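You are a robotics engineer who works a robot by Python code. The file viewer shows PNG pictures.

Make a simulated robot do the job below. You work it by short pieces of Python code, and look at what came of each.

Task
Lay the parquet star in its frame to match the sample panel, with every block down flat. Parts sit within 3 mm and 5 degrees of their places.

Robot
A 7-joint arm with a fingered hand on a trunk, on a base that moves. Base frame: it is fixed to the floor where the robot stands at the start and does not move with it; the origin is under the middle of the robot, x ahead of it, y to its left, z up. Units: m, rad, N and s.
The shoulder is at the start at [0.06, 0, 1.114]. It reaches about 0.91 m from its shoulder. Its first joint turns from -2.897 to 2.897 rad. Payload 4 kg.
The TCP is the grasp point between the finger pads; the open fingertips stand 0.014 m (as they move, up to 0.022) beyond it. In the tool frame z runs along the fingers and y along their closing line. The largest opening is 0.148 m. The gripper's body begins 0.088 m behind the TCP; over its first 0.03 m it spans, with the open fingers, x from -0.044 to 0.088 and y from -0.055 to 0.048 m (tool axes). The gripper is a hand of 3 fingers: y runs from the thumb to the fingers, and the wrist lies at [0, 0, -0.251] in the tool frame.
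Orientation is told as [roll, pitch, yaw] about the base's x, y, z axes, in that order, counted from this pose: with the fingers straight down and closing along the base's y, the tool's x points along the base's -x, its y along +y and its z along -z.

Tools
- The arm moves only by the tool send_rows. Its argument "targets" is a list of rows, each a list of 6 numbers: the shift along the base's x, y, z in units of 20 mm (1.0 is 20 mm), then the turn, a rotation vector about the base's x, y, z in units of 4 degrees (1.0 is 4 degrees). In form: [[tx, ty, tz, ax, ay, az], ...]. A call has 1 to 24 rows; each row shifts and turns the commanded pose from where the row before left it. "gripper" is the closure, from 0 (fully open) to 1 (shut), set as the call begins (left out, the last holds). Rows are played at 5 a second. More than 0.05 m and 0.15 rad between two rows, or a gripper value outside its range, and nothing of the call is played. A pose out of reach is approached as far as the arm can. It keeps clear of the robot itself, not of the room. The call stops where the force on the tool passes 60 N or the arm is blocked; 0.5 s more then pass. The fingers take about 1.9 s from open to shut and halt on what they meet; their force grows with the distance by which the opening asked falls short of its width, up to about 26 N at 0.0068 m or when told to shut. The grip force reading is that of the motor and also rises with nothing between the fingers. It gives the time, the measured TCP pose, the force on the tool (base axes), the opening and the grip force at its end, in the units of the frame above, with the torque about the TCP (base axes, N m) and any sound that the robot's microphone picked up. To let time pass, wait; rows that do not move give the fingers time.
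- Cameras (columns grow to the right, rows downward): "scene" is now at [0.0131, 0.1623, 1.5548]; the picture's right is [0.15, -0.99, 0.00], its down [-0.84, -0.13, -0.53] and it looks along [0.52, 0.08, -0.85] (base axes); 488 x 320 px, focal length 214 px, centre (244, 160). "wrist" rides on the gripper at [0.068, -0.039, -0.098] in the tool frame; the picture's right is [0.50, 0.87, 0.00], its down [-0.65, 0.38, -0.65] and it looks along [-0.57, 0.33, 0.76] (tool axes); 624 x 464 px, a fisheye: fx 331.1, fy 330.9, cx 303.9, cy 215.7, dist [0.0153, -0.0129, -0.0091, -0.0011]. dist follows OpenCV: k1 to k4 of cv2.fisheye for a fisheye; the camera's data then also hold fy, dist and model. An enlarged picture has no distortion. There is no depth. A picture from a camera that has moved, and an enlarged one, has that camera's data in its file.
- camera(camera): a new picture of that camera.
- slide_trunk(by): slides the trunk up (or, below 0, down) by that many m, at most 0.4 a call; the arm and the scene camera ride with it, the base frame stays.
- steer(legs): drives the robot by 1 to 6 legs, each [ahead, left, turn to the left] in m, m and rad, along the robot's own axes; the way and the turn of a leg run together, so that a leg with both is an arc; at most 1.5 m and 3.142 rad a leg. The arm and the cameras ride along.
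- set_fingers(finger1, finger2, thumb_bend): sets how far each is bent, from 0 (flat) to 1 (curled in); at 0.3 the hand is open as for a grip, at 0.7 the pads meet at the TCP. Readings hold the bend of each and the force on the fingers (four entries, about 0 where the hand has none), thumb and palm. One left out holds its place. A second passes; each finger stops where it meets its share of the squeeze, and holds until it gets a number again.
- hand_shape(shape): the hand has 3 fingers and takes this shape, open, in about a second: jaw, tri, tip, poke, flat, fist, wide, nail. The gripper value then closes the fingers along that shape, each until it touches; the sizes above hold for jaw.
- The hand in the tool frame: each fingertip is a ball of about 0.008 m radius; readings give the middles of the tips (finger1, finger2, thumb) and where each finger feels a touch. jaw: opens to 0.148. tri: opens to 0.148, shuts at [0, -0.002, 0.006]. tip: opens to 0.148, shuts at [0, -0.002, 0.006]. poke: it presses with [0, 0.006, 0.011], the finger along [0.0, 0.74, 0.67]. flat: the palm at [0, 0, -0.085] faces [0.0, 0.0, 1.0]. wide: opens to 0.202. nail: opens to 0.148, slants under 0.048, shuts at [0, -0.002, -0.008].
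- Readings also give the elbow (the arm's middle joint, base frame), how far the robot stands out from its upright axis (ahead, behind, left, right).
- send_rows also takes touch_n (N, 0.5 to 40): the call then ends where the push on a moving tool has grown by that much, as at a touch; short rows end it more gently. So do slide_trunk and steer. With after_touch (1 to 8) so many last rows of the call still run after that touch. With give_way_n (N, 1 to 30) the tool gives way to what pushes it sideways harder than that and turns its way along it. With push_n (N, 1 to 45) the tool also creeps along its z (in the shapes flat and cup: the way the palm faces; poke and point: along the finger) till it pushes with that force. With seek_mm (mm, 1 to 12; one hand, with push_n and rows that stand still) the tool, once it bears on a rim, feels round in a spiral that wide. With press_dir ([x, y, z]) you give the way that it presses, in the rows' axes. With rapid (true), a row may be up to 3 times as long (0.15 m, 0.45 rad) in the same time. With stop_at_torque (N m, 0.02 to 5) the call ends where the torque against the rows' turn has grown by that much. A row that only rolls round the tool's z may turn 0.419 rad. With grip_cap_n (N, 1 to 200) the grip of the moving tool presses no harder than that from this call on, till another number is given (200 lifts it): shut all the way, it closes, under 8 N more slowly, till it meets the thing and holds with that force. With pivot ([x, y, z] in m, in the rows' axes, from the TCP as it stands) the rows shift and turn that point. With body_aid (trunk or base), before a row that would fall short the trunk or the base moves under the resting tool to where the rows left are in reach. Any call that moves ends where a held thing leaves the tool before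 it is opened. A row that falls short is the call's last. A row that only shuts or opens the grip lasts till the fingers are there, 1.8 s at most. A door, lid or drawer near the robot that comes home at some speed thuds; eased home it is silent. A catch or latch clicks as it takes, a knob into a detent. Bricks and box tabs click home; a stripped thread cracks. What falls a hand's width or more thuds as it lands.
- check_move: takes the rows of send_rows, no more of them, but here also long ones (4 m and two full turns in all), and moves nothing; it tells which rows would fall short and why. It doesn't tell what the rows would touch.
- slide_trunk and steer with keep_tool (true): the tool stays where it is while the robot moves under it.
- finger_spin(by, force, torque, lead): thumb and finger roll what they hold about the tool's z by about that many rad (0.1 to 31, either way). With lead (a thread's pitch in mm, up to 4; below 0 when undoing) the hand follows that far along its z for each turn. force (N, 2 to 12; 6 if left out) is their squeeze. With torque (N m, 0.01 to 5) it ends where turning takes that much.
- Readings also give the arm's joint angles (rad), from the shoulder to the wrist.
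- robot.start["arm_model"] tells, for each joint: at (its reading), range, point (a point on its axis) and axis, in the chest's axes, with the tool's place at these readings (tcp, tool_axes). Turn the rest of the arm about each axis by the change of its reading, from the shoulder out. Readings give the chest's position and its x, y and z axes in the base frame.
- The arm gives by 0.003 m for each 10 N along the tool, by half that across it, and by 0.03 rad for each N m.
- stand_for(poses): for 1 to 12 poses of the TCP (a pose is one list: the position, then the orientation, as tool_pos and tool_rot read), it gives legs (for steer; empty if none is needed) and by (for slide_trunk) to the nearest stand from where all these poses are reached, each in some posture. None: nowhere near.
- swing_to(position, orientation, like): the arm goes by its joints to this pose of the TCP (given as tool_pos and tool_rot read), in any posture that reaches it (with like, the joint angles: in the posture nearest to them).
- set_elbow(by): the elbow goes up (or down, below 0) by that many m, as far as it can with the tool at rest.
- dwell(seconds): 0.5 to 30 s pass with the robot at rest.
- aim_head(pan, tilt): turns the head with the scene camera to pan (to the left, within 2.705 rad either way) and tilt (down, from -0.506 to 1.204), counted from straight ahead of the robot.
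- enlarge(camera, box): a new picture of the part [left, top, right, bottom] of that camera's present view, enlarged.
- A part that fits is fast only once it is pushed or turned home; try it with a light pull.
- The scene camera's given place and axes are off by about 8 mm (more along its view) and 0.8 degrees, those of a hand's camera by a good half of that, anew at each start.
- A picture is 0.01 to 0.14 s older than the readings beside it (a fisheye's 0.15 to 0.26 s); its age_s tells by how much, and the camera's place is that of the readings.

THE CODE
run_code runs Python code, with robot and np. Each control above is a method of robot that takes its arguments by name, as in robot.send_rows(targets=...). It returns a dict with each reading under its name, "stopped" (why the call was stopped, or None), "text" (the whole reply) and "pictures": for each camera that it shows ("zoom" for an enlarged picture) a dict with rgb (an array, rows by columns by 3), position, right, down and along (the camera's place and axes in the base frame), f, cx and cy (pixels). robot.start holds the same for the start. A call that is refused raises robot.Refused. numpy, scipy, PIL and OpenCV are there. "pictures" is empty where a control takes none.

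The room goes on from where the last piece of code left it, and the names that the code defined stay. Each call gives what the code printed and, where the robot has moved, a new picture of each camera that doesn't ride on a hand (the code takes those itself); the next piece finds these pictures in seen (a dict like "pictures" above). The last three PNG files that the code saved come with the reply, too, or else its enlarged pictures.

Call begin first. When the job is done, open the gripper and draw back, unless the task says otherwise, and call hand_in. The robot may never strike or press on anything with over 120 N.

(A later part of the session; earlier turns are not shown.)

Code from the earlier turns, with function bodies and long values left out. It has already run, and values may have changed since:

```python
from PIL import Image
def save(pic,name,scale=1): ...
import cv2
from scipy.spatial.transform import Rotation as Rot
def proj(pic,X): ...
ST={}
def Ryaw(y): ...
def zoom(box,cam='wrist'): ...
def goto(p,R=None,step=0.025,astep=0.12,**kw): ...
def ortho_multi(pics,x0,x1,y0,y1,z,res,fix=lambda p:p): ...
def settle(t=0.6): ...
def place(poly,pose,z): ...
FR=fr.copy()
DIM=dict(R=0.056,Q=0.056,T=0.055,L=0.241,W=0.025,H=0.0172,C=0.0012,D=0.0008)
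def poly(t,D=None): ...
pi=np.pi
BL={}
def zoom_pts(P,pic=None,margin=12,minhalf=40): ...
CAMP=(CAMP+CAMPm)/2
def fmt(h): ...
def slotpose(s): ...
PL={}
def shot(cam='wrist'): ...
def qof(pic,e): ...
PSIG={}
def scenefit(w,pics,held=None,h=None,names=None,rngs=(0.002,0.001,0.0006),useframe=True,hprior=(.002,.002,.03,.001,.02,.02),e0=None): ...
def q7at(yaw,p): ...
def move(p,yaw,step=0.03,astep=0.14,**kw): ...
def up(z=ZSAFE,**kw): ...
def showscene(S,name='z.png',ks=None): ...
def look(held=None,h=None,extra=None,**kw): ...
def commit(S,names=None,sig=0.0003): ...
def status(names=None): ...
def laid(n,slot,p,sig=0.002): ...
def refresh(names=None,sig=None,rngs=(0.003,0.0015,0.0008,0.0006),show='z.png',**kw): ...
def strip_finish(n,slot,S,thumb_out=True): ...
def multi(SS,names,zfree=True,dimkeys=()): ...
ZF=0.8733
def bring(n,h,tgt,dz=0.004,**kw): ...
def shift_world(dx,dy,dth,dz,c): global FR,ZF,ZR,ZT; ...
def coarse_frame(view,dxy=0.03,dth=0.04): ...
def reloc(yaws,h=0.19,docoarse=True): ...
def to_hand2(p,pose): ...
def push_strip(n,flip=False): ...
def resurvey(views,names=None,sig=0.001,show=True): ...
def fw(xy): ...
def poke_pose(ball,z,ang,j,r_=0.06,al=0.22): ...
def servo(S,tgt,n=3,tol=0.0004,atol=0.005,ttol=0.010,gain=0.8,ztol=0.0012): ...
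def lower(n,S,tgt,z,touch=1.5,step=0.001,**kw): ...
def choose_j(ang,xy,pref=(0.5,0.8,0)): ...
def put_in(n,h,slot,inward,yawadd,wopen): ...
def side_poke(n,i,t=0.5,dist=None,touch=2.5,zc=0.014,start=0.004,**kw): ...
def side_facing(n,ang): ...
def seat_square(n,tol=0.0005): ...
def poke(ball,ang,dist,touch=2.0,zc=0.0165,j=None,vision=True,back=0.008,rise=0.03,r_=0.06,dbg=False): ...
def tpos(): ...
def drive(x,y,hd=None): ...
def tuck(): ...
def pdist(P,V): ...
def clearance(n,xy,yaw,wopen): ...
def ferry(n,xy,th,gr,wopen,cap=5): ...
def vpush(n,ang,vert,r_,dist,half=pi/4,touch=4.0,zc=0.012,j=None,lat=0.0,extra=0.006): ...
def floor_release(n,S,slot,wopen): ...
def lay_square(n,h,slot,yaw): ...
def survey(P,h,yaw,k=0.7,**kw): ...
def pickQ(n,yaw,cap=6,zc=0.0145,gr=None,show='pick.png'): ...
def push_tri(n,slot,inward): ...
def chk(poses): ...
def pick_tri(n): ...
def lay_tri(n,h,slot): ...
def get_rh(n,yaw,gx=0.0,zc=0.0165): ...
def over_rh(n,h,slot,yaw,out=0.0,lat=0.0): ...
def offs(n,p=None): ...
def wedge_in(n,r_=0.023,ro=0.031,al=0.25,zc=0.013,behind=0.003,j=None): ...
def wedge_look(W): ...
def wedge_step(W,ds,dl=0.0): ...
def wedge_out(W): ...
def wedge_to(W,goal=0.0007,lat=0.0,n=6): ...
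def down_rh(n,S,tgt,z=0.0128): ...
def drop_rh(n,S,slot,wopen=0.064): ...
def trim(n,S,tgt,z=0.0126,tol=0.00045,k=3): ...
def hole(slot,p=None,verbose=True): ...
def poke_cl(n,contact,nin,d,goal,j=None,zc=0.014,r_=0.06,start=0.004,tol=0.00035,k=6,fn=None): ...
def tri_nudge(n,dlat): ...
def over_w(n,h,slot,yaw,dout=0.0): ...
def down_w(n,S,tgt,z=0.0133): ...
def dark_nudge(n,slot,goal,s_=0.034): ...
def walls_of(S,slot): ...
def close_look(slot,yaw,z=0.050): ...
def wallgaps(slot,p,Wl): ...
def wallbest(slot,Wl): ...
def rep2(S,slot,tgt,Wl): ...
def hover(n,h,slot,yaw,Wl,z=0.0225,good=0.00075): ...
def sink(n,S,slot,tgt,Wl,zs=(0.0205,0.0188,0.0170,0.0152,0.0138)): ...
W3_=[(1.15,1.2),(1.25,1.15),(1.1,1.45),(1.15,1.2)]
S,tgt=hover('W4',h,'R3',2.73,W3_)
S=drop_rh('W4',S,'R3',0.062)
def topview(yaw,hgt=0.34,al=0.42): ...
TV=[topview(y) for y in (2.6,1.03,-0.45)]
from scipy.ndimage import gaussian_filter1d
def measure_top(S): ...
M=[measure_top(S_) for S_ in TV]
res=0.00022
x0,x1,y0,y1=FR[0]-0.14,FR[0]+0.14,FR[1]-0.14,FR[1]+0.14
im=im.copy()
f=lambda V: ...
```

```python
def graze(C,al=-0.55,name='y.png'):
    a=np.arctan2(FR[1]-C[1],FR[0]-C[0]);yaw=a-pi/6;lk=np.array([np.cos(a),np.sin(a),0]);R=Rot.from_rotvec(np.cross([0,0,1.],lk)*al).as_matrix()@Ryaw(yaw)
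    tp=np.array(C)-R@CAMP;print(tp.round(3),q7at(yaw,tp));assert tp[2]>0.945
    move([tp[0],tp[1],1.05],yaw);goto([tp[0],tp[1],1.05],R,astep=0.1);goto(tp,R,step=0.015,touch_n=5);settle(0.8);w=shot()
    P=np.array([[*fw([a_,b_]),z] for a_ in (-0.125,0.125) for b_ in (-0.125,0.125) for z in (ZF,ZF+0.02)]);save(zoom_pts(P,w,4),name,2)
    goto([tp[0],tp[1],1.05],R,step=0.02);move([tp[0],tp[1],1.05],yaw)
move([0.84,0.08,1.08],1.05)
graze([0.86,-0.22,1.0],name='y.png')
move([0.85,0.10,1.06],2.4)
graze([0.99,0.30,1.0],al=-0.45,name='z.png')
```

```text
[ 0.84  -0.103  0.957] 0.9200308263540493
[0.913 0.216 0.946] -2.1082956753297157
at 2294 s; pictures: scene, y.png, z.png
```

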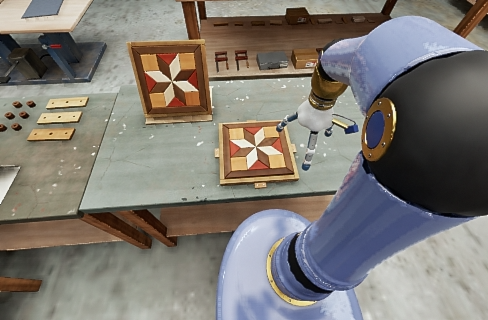

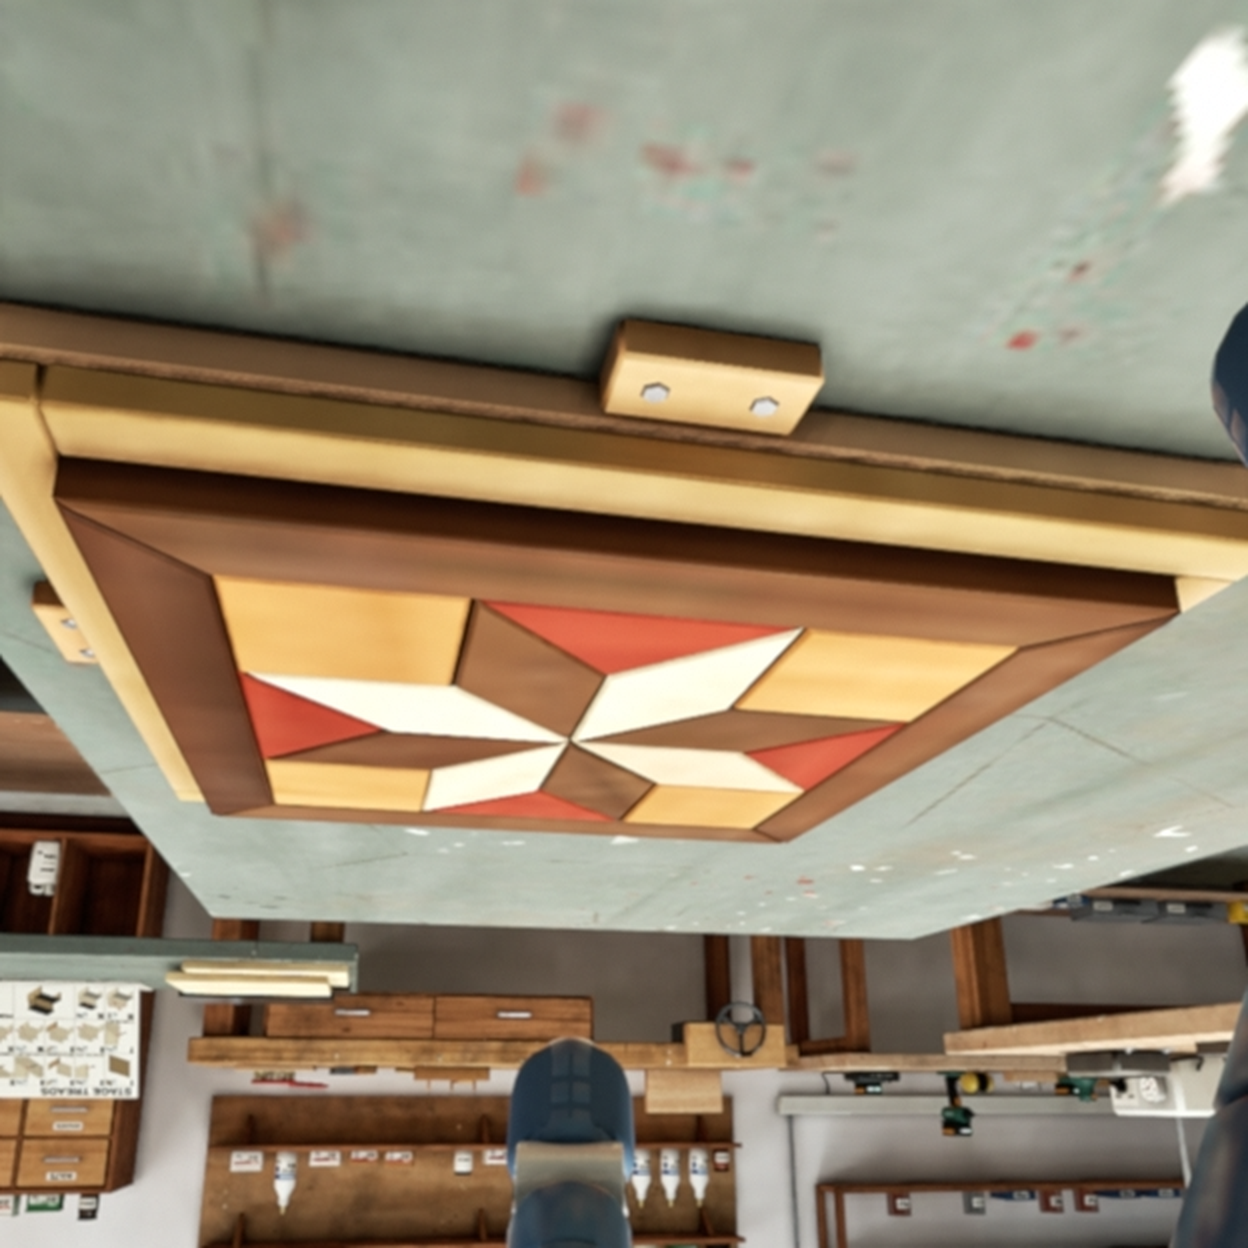

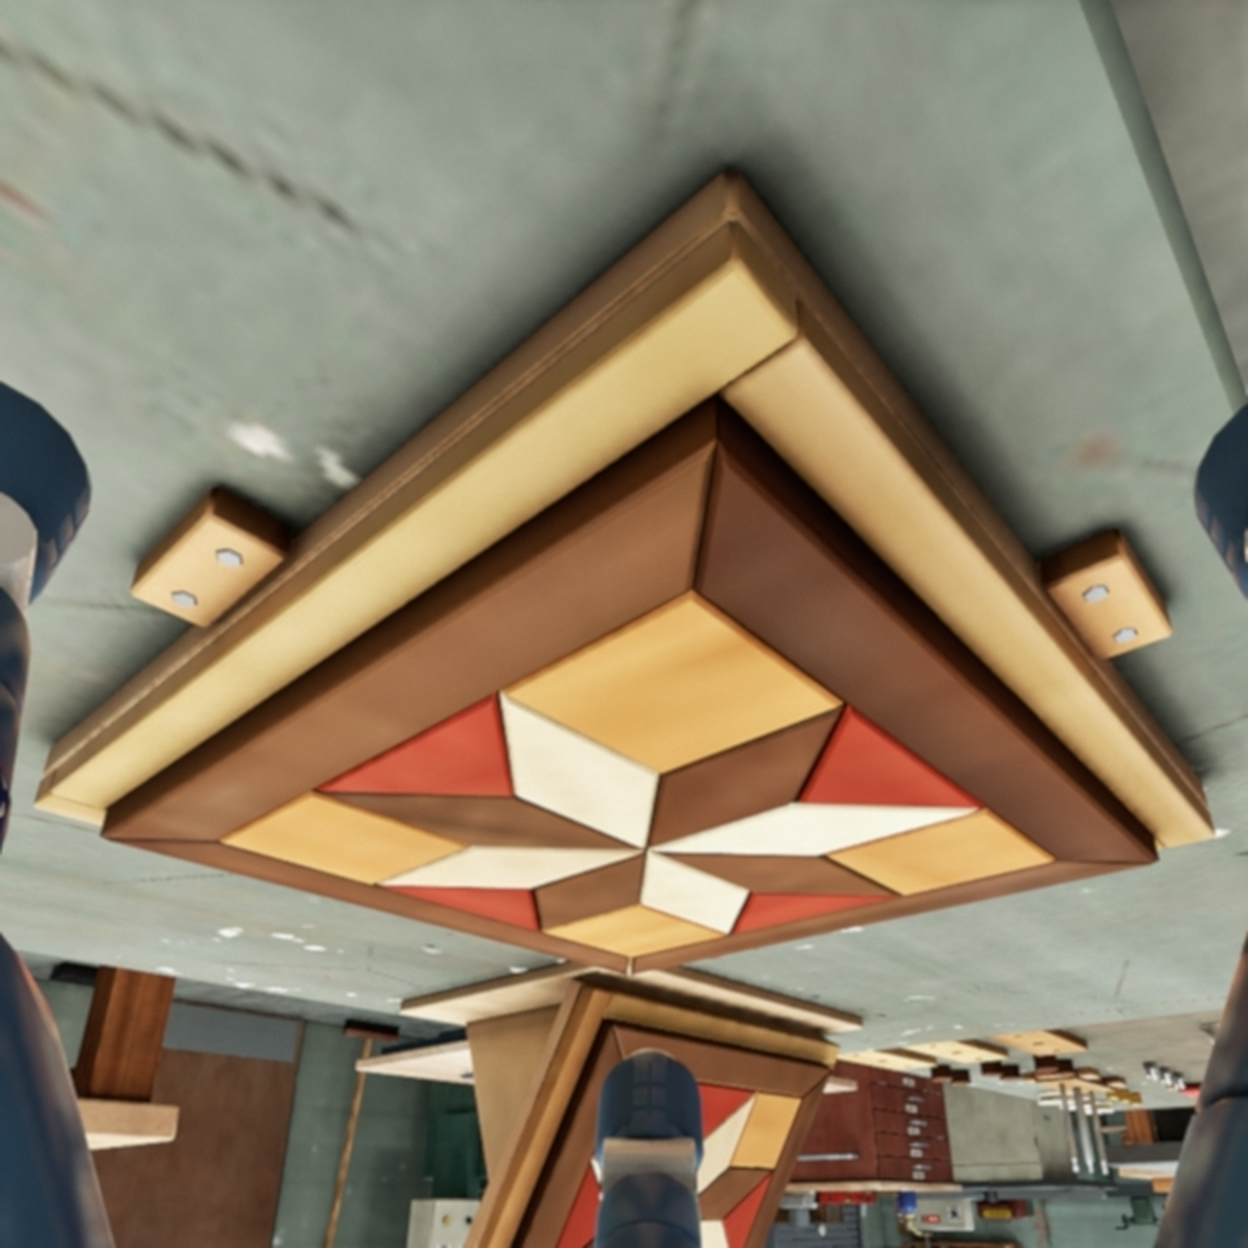

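```python
move([0.93,0.25,1.17],pi-1.0,gripper=0.0)
drive(1.45,0.147,pi)
settle(1.0);print(ST['tool_pos'],ST['gripper_width'],ST['finger forces'],ST['force'])
sc=shot('scene');P=np.array([[0.45,-0.35,1.14],[0.45,-0.04,1.14],[0.97,-0.1,0.86],[0.97,0.27,0.86],[0.65,0.27,0.86],[0.64,-0.36,0.86]]);uv,_=proj(sc,P);lo=uv.min(0)-6;hi=uv.max(0)+6
save(zoom([lo[0],lo[1],hi[0],hi[1]],'scene'),'z.png',2)
```

```text
base [1.4494, 0.143, 3.13] None [0.441, 0.325, 0.328, 0.302]
[1.0977, 0.2487, 1.1698] 0.1472 [0.0, 0.1, 0.0, 0.0, 0.1, 0.1] [-0.1, 0.5, -0.7]
at 2299 s; pictures: scene, z.png
```

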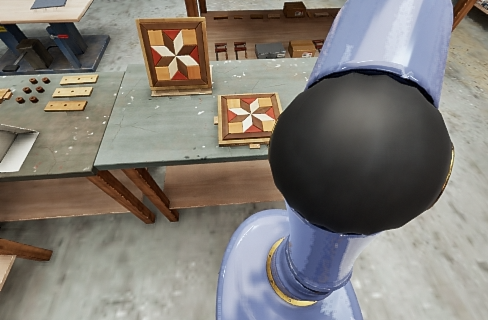

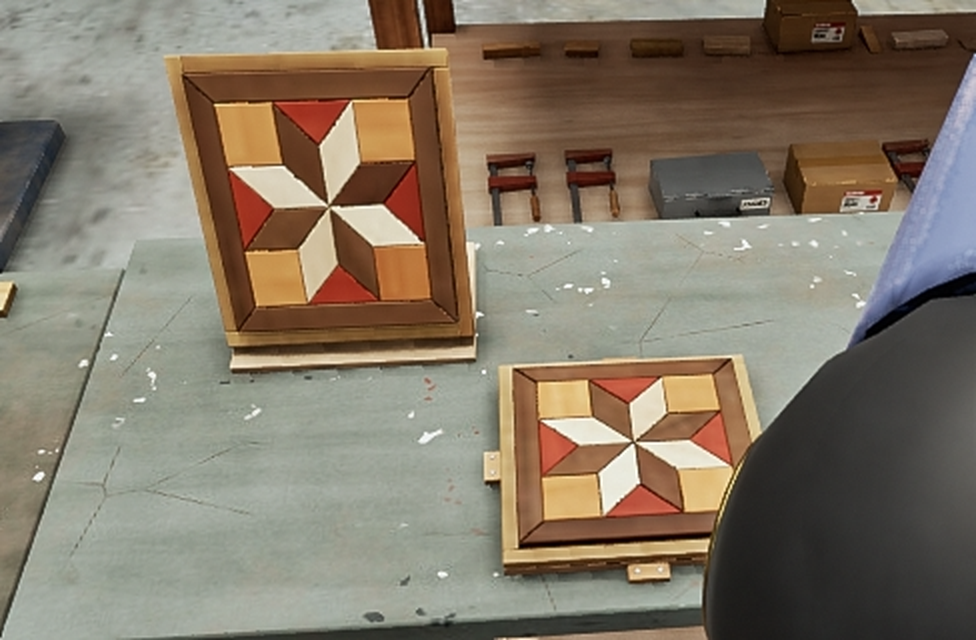

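Request:
hand_in()

```text
Handed in.
```

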